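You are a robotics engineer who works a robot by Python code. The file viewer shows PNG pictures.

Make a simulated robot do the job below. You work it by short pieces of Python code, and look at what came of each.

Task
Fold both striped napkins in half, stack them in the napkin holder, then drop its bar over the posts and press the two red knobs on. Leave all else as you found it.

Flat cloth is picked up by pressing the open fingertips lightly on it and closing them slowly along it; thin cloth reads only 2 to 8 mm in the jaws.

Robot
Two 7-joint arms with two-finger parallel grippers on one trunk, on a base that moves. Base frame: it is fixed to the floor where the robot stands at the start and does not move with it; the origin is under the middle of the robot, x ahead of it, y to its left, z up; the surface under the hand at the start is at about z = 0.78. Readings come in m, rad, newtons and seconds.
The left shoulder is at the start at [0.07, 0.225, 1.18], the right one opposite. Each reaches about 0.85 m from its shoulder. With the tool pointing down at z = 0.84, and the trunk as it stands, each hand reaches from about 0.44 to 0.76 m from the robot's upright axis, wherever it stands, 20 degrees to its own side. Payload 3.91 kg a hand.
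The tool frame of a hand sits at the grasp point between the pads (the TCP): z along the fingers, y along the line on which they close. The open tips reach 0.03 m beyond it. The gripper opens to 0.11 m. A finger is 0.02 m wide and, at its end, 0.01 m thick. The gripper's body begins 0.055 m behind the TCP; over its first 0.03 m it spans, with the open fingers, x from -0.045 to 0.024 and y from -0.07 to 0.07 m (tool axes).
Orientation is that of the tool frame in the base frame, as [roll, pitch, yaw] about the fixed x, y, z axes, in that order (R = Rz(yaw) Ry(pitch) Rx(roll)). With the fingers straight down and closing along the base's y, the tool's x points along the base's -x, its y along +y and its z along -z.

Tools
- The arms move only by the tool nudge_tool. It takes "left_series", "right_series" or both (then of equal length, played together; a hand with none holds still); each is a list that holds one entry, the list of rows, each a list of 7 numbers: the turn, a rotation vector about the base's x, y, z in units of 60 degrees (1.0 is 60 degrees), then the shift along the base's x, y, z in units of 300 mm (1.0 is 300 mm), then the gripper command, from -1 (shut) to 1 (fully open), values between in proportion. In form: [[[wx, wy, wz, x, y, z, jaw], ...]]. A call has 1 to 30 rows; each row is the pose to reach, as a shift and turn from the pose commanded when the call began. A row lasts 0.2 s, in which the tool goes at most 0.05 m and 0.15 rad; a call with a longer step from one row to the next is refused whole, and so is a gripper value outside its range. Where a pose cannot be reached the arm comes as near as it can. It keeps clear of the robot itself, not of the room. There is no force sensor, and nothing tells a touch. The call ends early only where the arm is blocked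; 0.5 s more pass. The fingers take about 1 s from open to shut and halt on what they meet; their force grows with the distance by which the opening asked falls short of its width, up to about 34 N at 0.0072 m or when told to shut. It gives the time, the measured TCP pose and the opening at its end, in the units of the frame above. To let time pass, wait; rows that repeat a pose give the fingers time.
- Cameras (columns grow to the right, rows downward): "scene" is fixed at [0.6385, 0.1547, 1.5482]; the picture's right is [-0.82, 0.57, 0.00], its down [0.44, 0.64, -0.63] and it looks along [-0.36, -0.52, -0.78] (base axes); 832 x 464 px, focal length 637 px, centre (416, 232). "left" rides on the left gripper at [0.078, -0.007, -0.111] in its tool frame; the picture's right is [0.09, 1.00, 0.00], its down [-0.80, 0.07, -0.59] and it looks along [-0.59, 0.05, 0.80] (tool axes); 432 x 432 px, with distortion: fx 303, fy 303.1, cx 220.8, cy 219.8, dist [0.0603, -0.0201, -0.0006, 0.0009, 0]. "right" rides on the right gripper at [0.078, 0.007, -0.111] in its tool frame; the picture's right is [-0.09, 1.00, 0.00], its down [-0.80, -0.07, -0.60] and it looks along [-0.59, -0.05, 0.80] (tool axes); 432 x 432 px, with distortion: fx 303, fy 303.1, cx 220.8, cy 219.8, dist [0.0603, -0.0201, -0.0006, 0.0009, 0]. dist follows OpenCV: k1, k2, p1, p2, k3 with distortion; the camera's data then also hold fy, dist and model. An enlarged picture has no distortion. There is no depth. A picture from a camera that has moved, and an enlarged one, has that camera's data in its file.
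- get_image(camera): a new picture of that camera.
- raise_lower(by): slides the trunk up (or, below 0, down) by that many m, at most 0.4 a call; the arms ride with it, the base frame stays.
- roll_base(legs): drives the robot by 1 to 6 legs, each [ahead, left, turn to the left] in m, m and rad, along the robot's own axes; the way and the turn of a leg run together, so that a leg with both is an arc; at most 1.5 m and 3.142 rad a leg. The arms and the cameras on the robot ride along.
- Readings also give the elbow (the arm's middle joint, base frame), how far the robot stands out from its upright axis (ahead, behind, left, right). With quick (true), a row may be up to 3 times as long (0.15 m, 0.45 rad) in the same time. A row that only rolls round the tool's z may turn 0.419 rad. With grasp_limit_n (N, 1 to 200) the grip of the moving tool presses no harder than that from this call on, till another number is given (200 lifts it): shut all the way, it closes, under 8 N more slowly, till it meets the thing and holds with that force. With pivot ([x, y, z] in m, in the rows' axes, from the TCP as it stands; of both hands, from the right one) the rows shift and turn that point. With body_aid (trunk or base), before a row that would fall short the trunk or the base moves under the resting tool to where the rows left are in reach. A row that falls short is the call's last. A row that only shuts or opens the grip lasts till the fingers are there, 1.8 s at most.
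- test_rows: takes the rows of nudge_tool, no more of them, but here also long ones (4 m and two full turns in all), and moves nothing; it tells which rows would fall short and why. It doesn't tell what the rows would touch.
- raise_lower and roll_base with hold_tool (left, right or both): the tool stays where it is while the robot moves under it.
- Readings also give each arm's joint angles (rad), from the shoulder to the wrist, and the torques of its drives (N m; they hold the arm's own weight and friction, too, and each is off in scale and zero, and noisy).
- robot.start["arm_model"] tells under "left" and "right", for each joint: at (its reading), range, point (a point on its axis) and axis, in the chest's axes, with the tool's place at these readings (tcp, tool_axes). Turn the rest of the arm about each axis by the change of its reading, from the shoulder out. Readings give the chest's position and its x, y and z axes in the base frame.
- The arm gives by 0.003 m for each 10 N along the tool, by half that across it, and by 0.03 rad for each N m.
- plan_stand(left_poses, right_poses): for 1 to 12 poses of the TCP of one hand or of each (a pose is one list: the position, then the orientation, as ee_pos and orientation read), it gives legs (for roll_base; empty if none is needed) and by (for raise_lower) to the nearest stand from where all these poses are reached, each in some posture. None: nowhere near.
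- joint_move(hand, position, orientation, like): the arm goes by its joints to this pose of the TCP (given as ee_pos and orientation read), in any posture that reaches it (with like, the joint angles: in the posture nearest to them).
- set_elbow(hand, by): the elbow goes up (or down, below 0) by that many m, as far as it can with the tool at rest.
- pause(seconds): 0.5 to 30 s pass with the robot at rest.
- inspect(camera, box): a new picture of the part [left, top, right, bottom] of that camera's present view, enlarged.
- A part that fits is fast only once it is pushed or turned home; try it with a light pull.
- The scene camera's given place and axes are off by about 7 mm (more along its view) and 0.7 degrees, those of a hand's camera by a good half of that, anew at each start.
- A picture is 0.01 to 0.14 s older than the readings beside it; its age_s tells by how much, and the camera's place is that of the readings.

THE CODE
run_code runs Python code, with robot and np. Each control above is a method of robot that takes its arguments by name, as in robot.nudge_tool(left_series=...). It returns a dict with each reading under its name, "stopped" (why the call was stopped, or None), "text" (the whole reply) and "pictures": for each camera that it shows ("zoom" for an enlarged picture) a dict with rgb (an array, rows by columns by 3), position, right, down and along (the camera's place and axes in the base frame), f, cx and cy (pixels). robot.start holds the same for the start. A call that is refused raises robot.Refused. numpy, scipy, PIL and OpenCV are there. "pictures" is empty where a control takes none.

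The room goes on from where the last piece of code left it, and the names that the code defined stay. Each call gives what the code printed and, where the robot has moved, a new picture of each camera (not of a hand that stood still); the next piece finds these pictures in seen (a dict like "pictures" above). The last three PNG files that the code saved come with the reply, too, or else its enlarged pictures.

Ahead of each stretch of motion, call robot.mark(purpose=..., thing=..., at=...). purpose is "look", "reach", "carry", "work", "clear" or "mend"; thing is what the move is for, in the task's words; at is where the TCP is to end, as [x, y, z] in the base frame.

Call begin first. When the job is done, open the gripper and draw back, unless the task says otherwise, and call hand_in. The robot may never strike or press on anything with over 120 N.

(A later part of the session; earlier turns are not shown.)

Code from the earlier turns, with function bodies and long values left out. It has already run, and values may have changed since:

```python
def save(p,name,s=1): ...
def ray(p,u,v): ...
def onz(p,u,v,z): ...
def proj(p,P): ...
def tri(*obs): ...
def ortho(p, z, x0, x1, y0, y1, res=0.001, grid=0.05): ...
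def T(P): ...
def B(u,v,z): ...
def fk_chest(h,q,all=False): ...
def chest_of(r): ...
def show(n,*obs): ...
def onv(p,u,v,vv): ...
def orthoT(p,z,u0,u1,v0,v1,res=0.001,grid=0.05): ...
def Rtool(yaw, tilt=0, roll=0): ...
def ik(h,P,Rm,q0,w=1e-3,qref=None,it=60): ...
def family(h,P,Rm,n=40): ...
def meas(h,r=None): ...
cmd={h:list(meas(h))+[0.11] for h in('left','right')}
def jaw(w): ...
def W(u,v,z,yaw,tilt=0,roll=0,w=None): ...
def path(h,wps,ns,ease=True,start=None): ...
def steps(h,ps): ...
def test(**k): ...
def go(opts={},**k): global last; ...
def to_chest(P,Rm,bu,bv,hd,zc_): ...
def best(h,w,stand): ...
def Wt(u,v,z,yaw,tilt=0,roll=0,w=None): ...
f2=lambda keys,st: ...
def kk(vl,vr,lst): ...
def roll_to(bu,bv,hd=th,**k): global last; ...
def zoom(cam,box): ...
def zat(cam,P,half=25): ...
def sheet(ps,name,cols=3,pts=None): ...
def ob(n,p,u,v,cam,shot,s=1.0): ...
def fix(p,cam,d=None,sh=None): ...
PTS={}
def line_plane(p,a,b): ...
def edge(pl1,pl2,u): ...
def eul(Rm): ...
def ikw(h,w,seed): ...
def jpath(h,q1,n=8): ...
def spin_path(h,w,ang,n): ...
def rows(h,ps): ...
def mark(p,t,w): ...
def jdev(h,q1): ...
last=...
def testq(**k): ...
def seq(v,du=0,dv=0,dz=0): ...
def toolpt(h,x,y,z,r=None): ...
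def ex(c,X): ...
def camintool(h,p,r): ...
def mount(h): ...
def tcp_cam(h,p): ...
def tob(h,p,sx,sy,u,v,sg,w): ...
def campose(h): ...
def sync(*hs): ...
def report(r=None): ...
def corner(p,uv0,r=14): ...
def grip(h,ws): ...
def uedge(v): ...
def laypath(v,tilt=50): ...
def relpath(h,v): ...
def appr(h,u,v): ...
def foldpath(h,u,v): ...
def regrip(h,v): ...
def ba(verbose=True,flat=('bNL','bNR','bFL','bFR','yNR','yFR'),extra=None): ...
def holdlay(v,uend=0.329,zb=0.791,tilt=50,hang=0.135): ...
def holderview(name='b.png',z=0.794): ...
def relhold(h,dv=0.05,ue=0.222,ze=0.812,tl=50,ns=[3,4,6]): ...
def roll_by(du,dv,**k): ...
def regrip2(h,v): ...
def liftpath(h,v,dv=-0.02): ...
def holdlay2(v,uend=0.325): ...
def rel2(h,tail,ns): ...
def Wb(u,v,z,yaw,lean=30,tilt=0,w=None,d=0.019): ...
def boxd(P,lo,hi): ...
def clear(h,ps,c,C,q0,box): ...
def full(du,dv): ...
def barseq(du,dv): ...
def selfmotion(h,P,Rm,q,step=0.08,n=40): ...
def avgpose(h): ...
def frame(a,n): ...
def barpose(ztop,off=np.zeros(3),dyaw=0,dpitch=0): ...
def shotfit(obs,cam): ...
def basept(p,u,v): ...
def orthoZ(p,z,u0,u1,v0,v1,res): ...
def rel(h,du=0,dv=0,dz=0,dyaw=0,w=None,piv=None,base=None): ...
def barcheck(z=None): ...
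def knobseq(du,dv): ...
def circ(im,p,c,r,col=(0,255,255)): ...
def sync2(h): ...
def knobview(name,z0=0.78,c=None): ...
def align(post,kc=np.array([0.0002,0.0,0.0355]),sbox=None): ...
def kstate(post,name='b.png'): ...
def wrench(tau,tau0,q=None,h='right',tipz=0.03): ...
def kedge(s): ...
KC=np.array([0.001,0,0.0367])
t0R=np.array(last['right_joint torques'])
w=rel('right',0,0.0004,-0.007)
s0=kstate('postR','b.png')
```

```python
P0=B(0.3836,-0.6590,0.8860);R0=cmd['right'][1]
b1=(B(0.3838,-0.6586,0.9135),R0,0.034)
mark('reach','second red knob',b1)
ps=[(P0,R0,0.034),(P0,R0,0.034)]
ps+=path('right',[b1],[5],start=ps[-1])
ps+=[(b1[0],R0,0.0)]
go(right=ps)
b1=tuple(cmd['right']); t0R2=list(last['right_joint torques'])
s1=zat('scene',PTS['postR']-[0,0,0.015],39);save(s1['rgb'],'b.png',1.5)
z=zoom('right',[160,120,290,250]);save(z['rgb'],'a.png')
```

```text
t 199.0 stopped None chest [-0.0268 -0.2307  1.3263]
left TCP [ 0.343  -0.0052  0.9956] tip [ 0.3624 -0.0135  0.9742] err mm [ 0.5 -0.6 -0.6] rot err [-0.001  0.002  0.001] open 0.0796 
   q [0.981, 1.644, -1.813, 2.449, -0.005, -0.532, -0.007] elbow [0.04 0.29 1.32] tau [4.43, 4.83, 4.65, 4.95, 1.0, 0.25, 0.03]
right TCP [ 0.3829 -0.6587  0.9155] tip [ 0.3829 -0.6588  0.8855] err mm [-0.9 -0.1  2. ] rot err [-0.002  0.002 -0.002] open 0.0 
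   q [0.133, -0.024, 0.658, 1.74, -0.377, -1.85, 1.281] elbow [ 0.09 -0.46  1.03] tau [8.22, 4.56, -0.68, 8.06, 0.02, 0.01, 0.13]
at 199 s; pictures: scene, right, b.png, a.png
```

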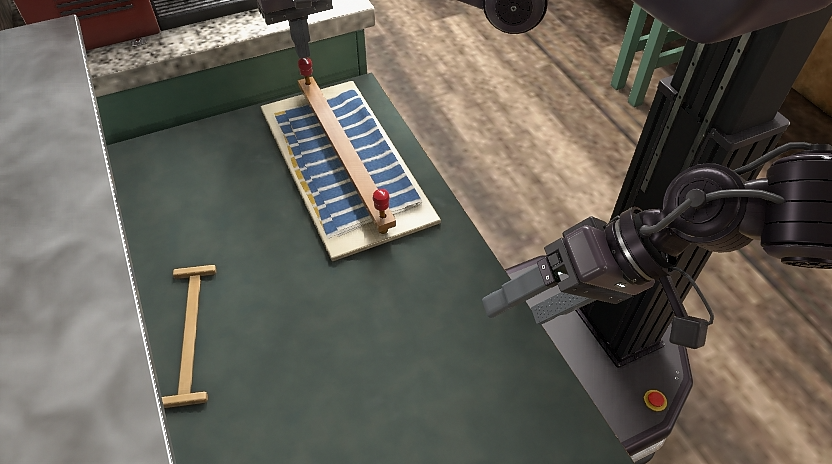

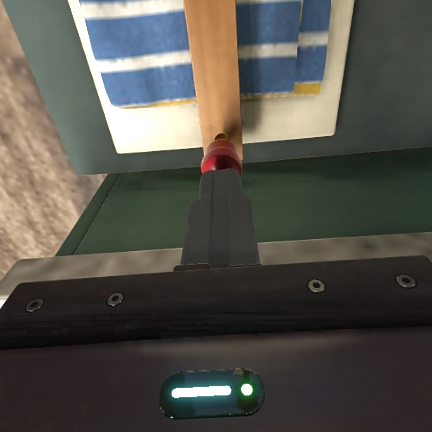

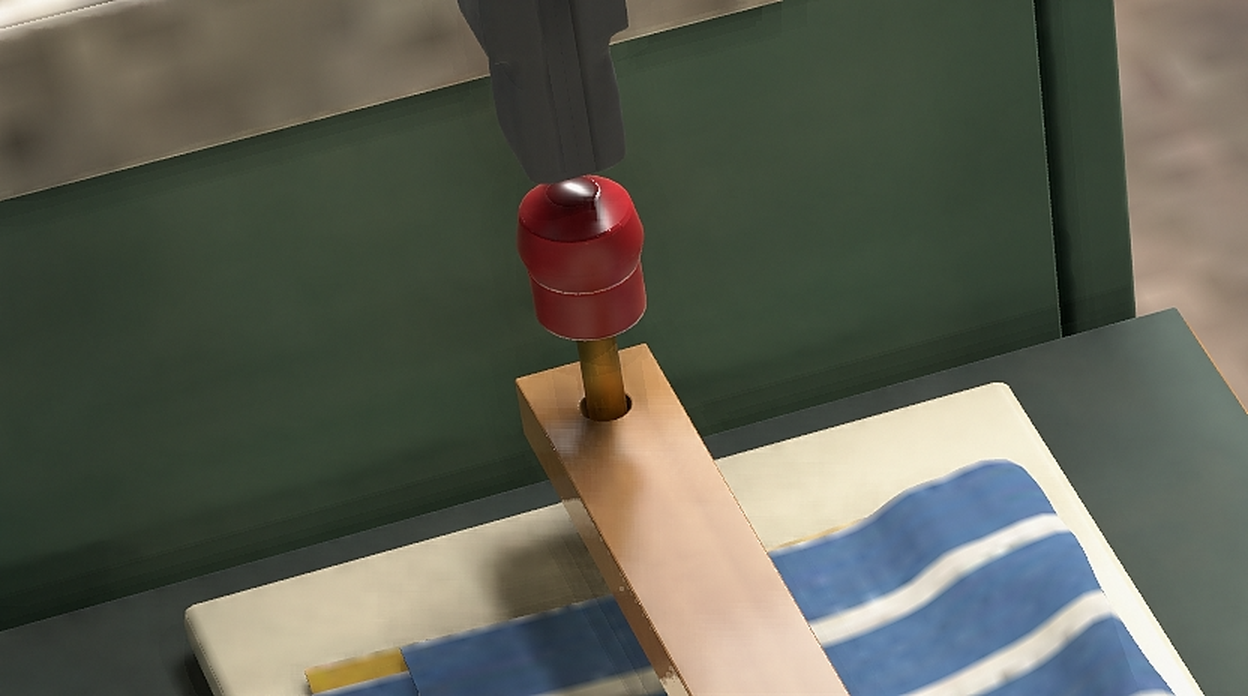

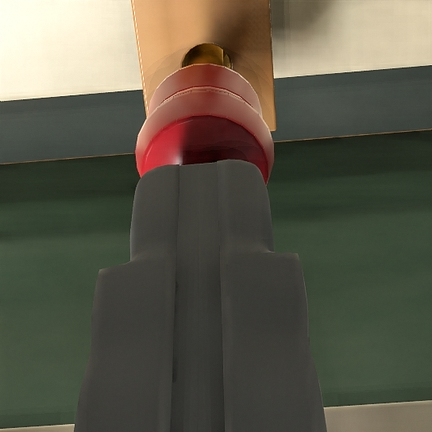

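```python
print(kedge(s0),kedge(s1))
w1=rel('right',0.0008,0.0,-0.0075,base=b1); w2=rel('right',0.0,0.0003,-0.029,base=b1)
mark('work','second red knob',w2)
go(right=path('right',[w1,w2],[3,7]))
print(wrench(last['right_joint torques'],t0R), wrench(last['right_joint torques'],t0R2))
s2=zat('scene',PTS['postR']-[0,0,0.015],39);save(s2['rgb'],'b.png',1.5);print(kedge(s2))
z=zoom('right',[160,120,290,250]);save(z['rgb'],'a.png')
```

```text
[223.8, 223.56, 220.2, 220.92, 219.91] [225.76, 224.97, 221.5, 238.91, 218.2]
t 201.1 stopped None chest [-0.033  -0.2258  1.327 ]
left TCP [ 0.3407 -0.0024  0.9965] tip [ 0.3601 -0.0107  0.9752] err mm [-1.8  2.2  0.4] rot err [-0.003 -0.003  0.001] open 0.0796 
   q [0.981, 1.632, -1.812, 2.443, -0.009, -0.539, -0.003] elbow [0.04 0.3  1.32] tau [4.67, 4.57, 4.97, 5.25, 0.89, 0.07, -0.01]
right TCP [ 0.3825 -0.6595  0.9061] tip [ 0.3827 -0.6598  0.8762] err mm [-1.3 -1.2 21.6] rot err [-0.013 -0.009 -0.003] open 0.0 
   q [0.124, -0.009, 0.648, 1.702, -0.368, -1.801, 1.286] elbow [ 0.09 -0.47  1.03] tau [-4.39, -4.33, 0.31, -7.3, -0.05, 1.02, 0.02]
(array([-5.5,  2. , 45.6]), array([ 1.1, -0.1,  0.3, -0.4,  0.1, -0. , -0. ])) (array([-5.2,  1.5, 44.9]), array([ 0.8, -0.3,  0.4, -0.2, -0.1, -0. , -0.1]))
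[225.87, 225.09, 221.66, 181.84, 221.07]
at 201 s; pictures: scene, right, b.png, a.png
```

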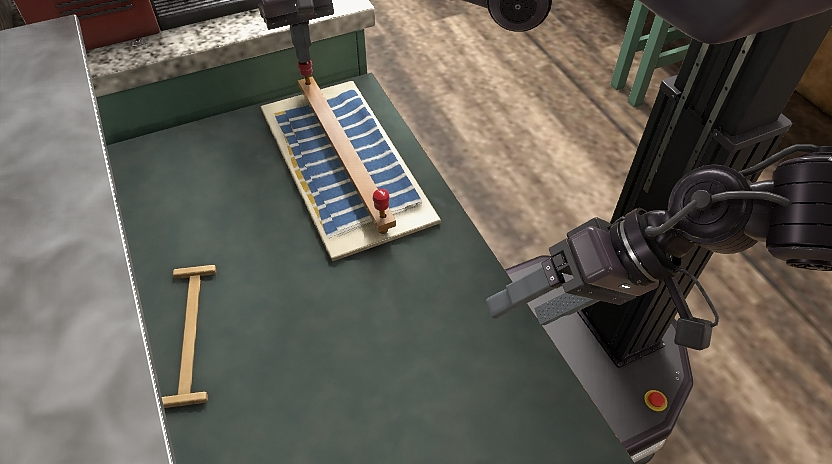

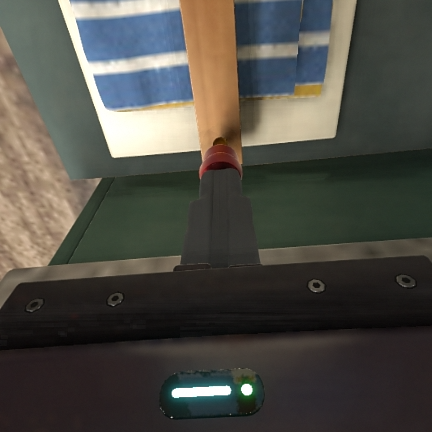

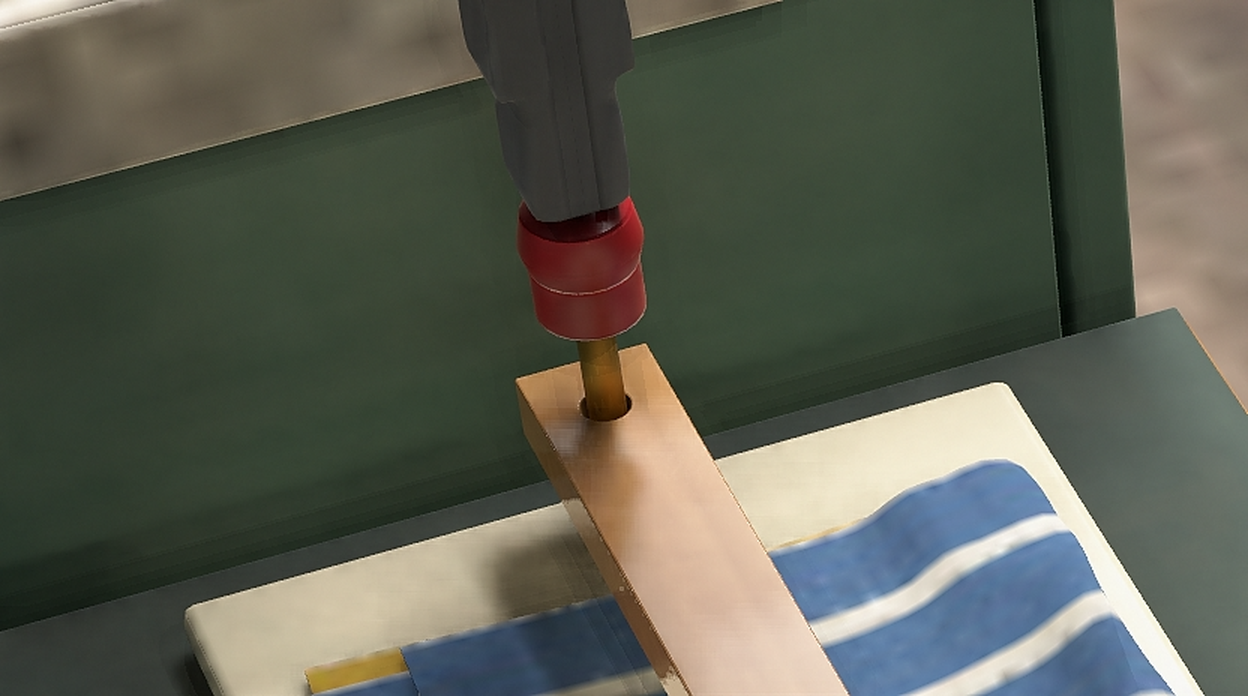

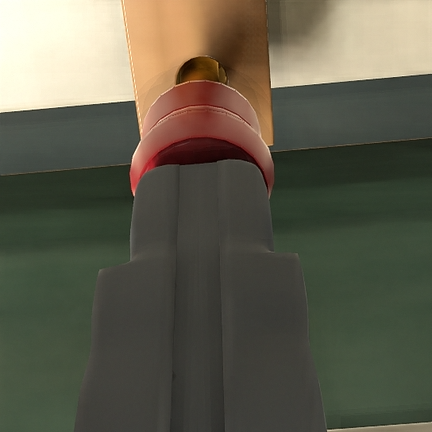

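```python
w3=rel('right',0.0005,0.0003,-0.0315,base=b1)
mark('work','second red knob',w3)
up=rel('right',0.0003,-0.0002,-0.001,base=b1)
ps=path('right',[w3,up],[2,6])
ps+=[(up[0],R0,0.036)]
g=(B(0.3840,-0.6590,0.8835),R0,0.036)
ps+=path('right',[g],[5],start=ps[-1])
go(right=ps)
s3=zat('scene',PTS['postR']-[0,0,0.015],39);save(s3['rgb'],'b.png',1.5);print(kedge(s3))
z=zoom('right',[160,120,290,250]);save(z['rgb'],'a.png')
```

```text
t 204.8 stopped None chest [-0.026  -0.2326  1.3252]
left TCP [ 0.3436 -0.006   0.9967] tip [ 0.3629 -0.0143  0.9753] err mm [ 1.1 -1.4  0.5] rot err [-0.002  0.001  0.001] open 0.0796 
   q [0.981, 1.644, -1.812, 2.449, -0.007, -0.532, -0.007] elbow [0.03 0.29 1.32] tau [4.64, 4.72, 4.74, 5.07, 1.02, 0.2, -0.03]
right TCP [ 0.3834 -0.6612  0.8839] tip [ 0.3834 -0.6613  0.8539] err mm [-0.6 -2.2  0.4] rot err [-0.004 -0.002 -0.001] open 0.0363 
   q [0.098, -0.007, 0.637, 1.674, -0.354, -1.754, 1.281] elbow [ 0.08 -0.47  1.03] tau [7.81, 5.37, -0.58, 8.2, 0.01, 0.06, 0.06]
[225.79, 225.04, 221.52, 242.84, 259.74]
at 205 s; pictures: scene, right, b.png, a.png
```

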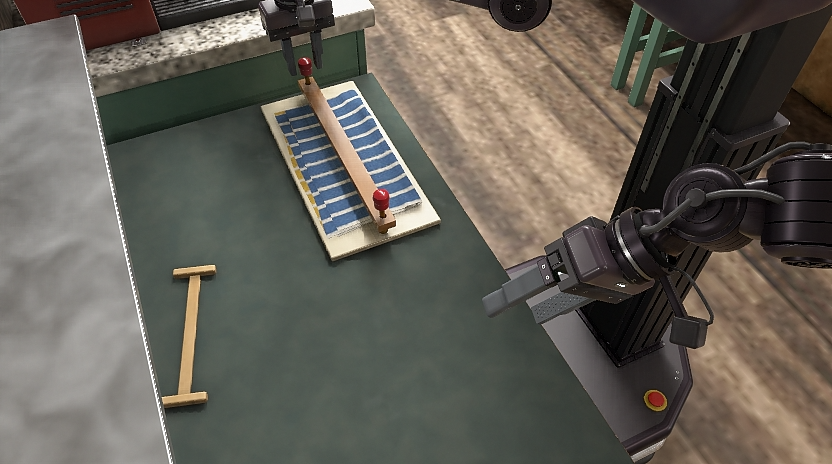

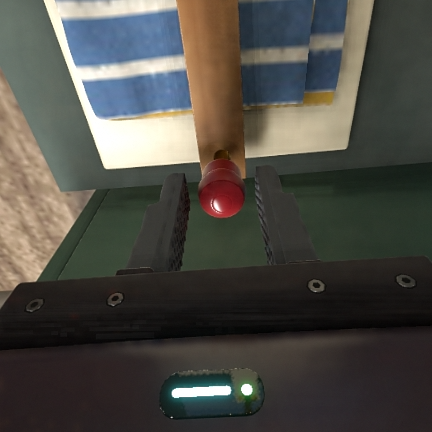

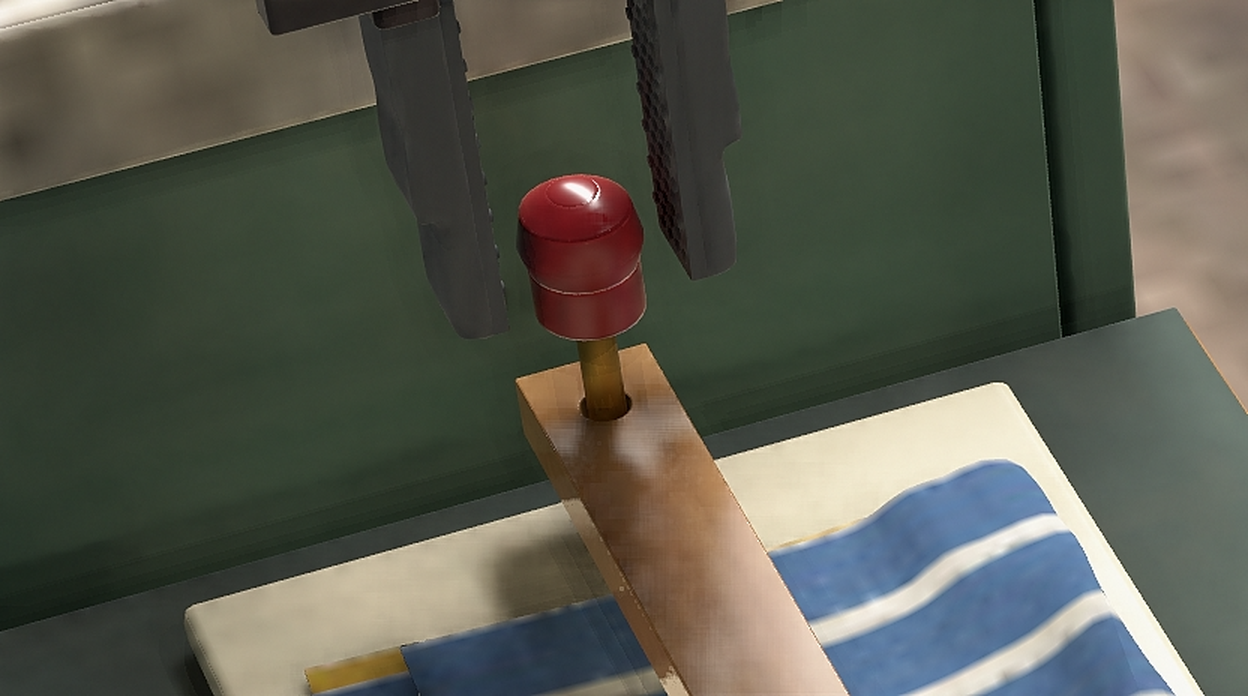

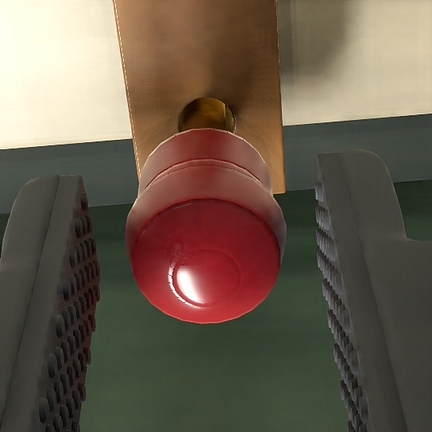

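```python
tg=list(last['right_joint torques'])
mark('work','second red knob',rel('right',0,0,0.005))
go(dict(grasp_limit_n=2),right=grip('right',[0.026,0.0]))
print(wrench(last['right_joint torques'],tg)); za=T(np.array(last['right_ee_pos']))[2]
go(right=path('right',[rel('right',0,0,0.005)],[4]))
print(wrench(last['right_joint torques'],tg),T(np.array(last['right_ee_pos']))[2]-za)
s4=zat('scene',PTS['postR']-[0,0,0.015],39);save(s4['rgb'],'b.png',1.5);print(kedge(s4))
z=zoom('right',[160,120,290,250]);save(z['rgb'],'a.png')
```

```text
t 207.3 stopped None chest [-0.0258 -0.2328  1.3265]
left TCP [ 0.3438 -0.0064  0.9965] tip [ 0.3631 -0.0147  0.9751] err mm [ 1.2 -1.8  0.4] rot err [-0.001  0.001  0.001] open 0.0796 
   q [0.981, 1.644, -1.813, 2.449, -0.005, -0.532, -0.007] elbow [0.04 0.29 1.32] tau [4.39, 5.59, 4.98, 5.2, 0.99, 0.3, -0.05]
right TCP [ 0.3831 -0.6608  0.8831] tip [ 0.383  -0.6608  0.8531] err mm [-0.9 -1.8 -0.4] rot err [-0.003  0.003 -0.002] open 0.0242 
   q [0.099, -0.003, 0.635, 1.669, -0.351, -1.756, 1.281] elbow [ 0.08 -0.47  1.03] tau [8.14, 5.02, -1.49, 8.52, -0.03, -0.08, 0.12]
(array([ 0. , -2. , -1.7]), array([-0.2,  0.3, -0.3, -0. ,  0. , -0. ,  0.1]))
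t 208.4 stopped None chest [-0.0255 -0.233   1.3265]
left TCP [ 0.3437 -0.0064  0.9967] tip [ 0.363  -0.0147  0.9753] err mm [ 1.2 -1.8  0.5] rot err [-0.001  0.001  0.001] open 0.0796 
   q [0.981, 1.644, -1.813, 2.45, -0.005, -0.532, -0.009] elbow [0.04 0.29 1.32] tau [4.18, 4.88, 4.62, 5.11, 1.03, 0.23, -0.04]
right TCP [ 0.3831 -0.6589  0.8872] tip [ 0.383  -0.6589  0.8572] err mm [-0.9  0.1 -1.3] rot err [-0.003  0.003 -0.001] open 0.0247 
   q [0.099, -0.009, 0.635, 1.681, -0.349, -1.768, 1.279] elbow [ 0.09 -0.47  1.03] tau [10.22, 5.1, -1.08, 10.09, -0.06, -0.1, 0.12]
(array([ 0.1, -2.3, -6.2]), array([ 0.3, -0.4,  0.3, -0. , -0. , -0. ,  0.1])) 0.0036000000000000476
[225.83, 225.03, 221.54, 182.19, 219.28]
at 208 s; pictures: scene, right, b.png, a.png
```

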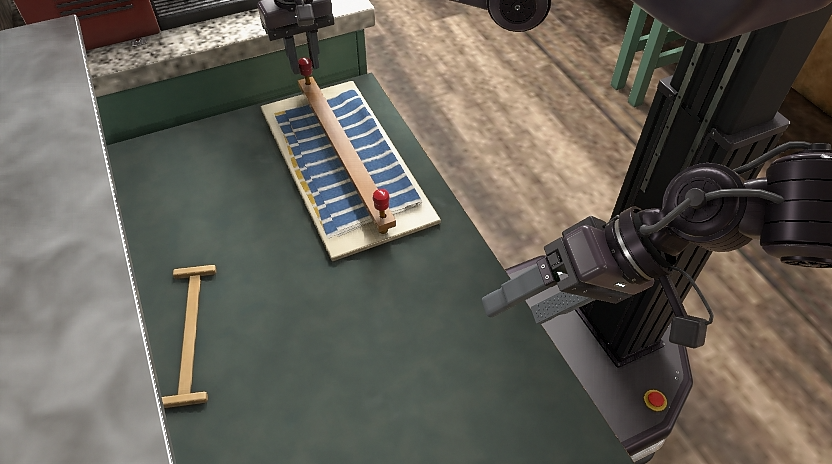

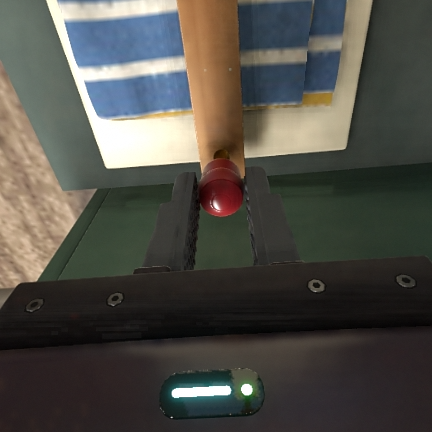

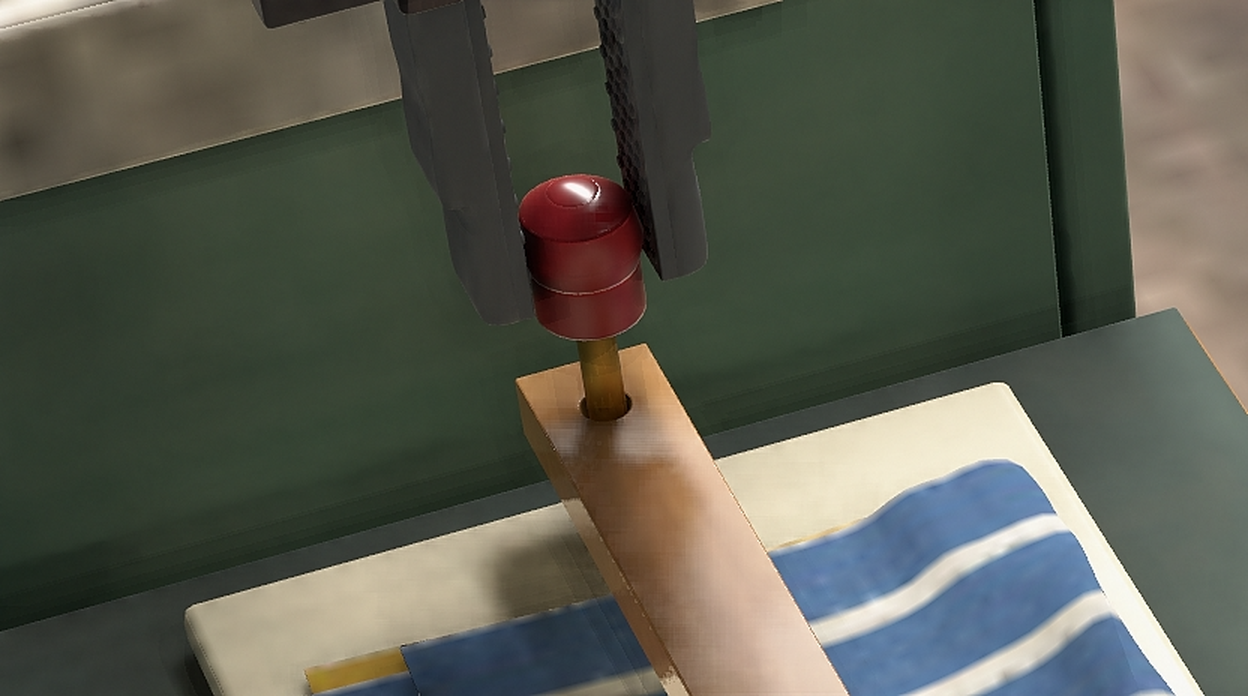

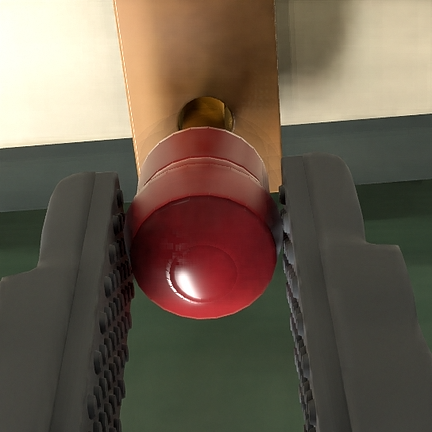

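```python
c0=tuple(cmd['right'])
ps=[(c0[0],c0[1],0.04),(c0[0],c0[1],0.05)]
a=rel('right',0,0.001,0.045,w=0.07)
e=Wt(0.36,-0.60,0.985,-90,15,0,0.08)
ps+=path('right',[a,e],[3,5],start=ps[-1])
print(testq(right=ps))
```

```text
['every row is in reach']
at 208 s; pictures: scene
```

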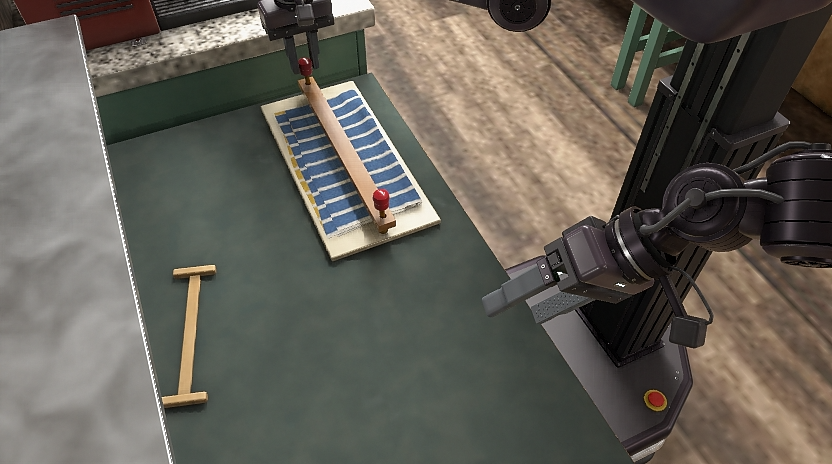

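```python
for p in ps: print(T(p[0]).round(3),T(p[0]+p[1]@[0,0,0.03]).round(3),round(p[2],3))
mark('clear','second red knob',e)
go(right=ps)
sR=zat('scene',PTS['postR']-[0,0,0.015],39);print(kedge(sR))
sL=zat('scene',PTS['postL']-[0,0,0.015],39);print(kedge(sL))
save(np.hstack([sL['rgb'][:,200:632],sR['rgb'][:,200:632]]),'b.png',1.5)
holderview(z=0.797)
z=zoom('scene',[200,40,520,280]);save(z['rgb'],'c.png',1.5)
```

```text
[ 0.384 -0.659  0.888] [ 0.384 -0.659  0.858] 0.04
[ 0.384 -0.659  0.888] [ 0.384 -0.659  0.858] 0.05
[ 0.384 -0.659  0.897] [ 0.384 -0.659  0.867] 0.054
[ 0.384 -0.659  0.915] [ 0.384 -0.659  0.885] 0.063
[ 0.384 -0.658  0.934] [ 0.384 -0.658  0.904] 0.07
[ 0.381 -0.652  0.952] [ 0.381 -0.652  0.922] 0.073
[ 0.373 -0.637  0.973] [ 0.376 -0.637  0.943] 0.076
[ 0.363 -0.62   0.993] [ 0.368 -0.62   0.964] 0.078
[ 0.356 -0.606  1.008] [ 0.362 -0.606  0.979] 0.079
[ 0.352 -0.6    1.014] [ 0.36  -0.6    0.985] 0.08
t 212.7 stopped None chest [-0.0268 -0.2314  1.3269]
left TCP [ 0.3435 -0.0056  0.9964] tip [ 0.3629 -0.0139  0.975 ] err mm [ 1.  -1.   0.2] rot err [-0.002  0.002  0.001] open 0.0796 
   q [0.981, 1.642, -1.813, 2.447, -0.007, -0.532, -0.007] elbow [0.04 0.3  1.32] tau [4.4, 4.61, 5.04, 4.74, 0.98, 0.24, -0.04]
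right TCP [ 0.3483 -0.6004  1.0172] tip [ 0.3561 -0.6006  0.9882] err mm [-3.9 -0.4  3.2] rot err [-0.004 -0.001 -0.002] open 0.0778 
   q [-0.068, -0.147, 0.497, 2.26, 0.101, -1.902, 0.955] elbow [ 0.04 -0.42  1.03] tau [5.43, 2.47, -0.73, 7.62, -0.17, 0.18, 0.09]
[225.79, 225.01, 221.57, 239.53, 220.38]
[238.23, 241.5, 241.45, 238.53, 230.75]
at 213 s; pictures: scene, right, b.png, c.png
```

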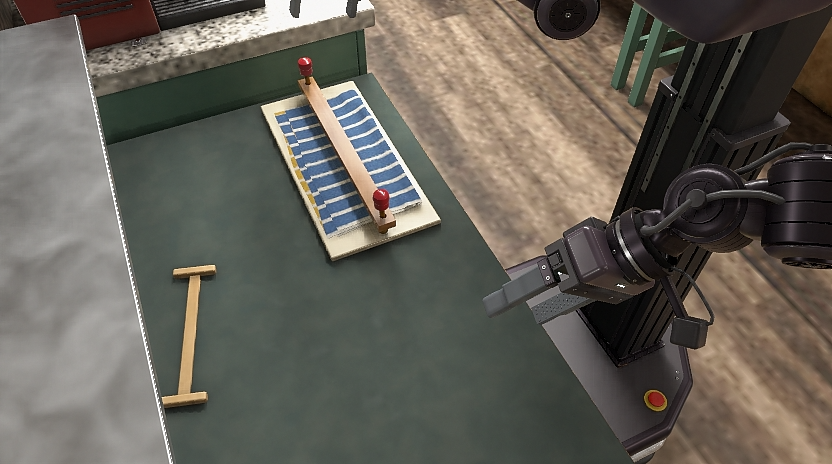

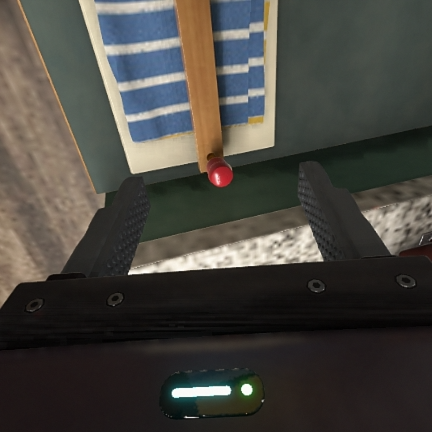

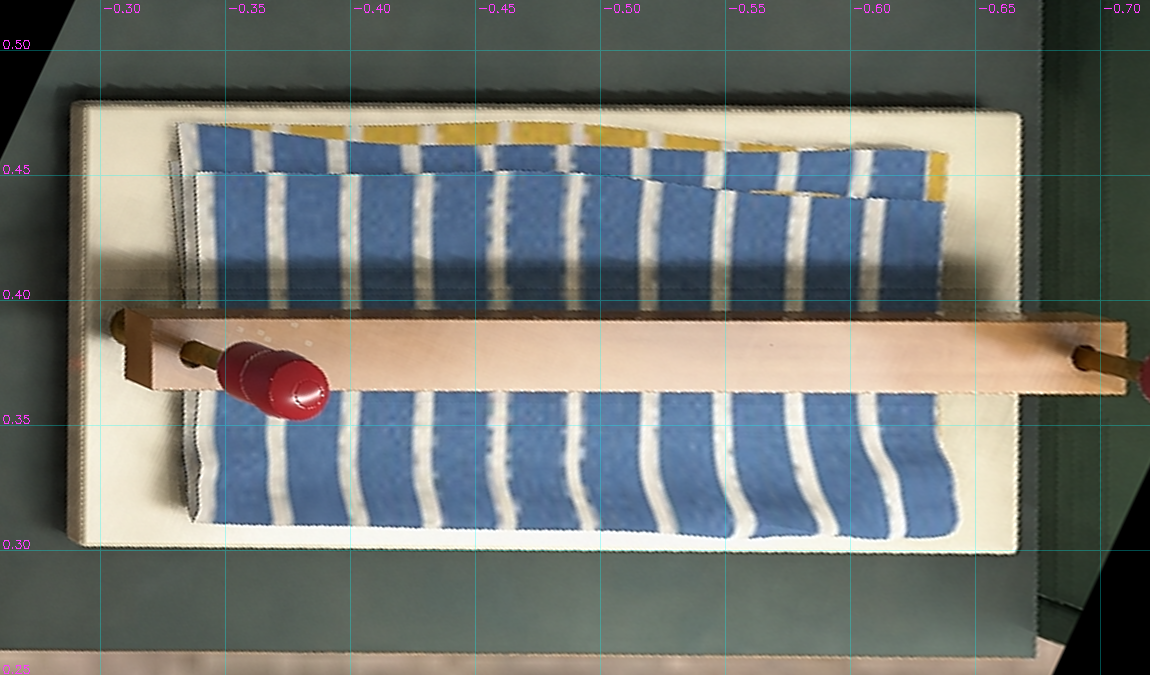

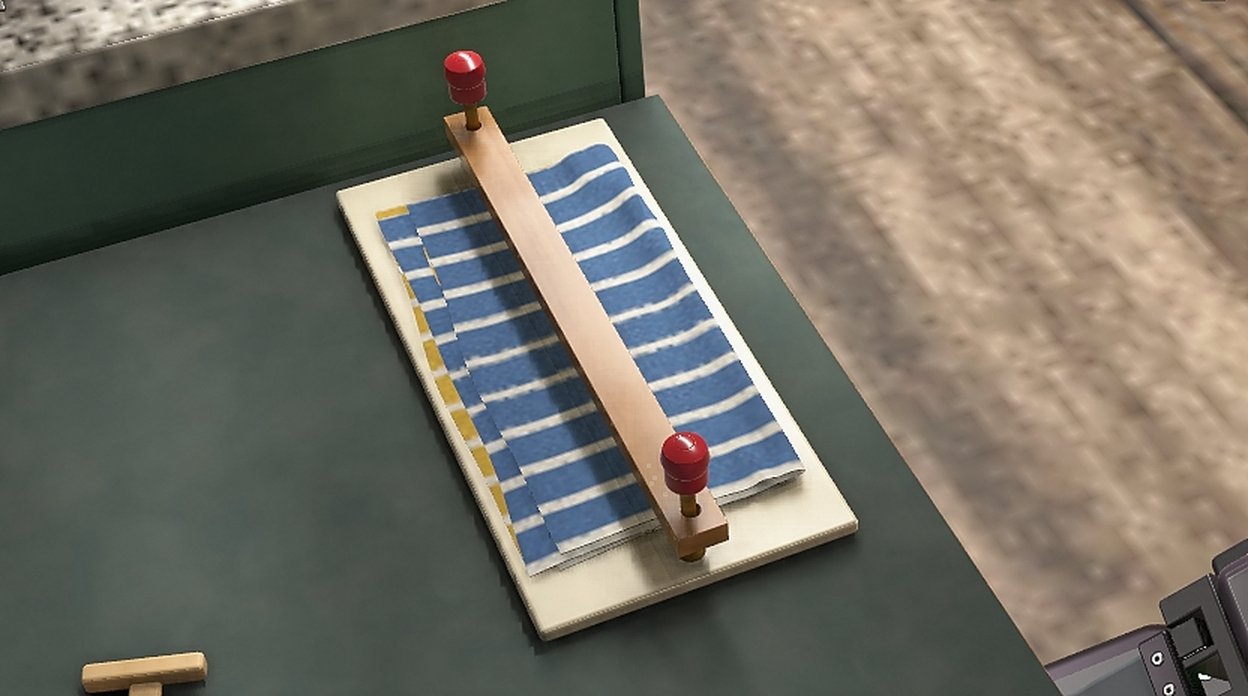

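Request:
hand_in()

```text
Handed in.
```

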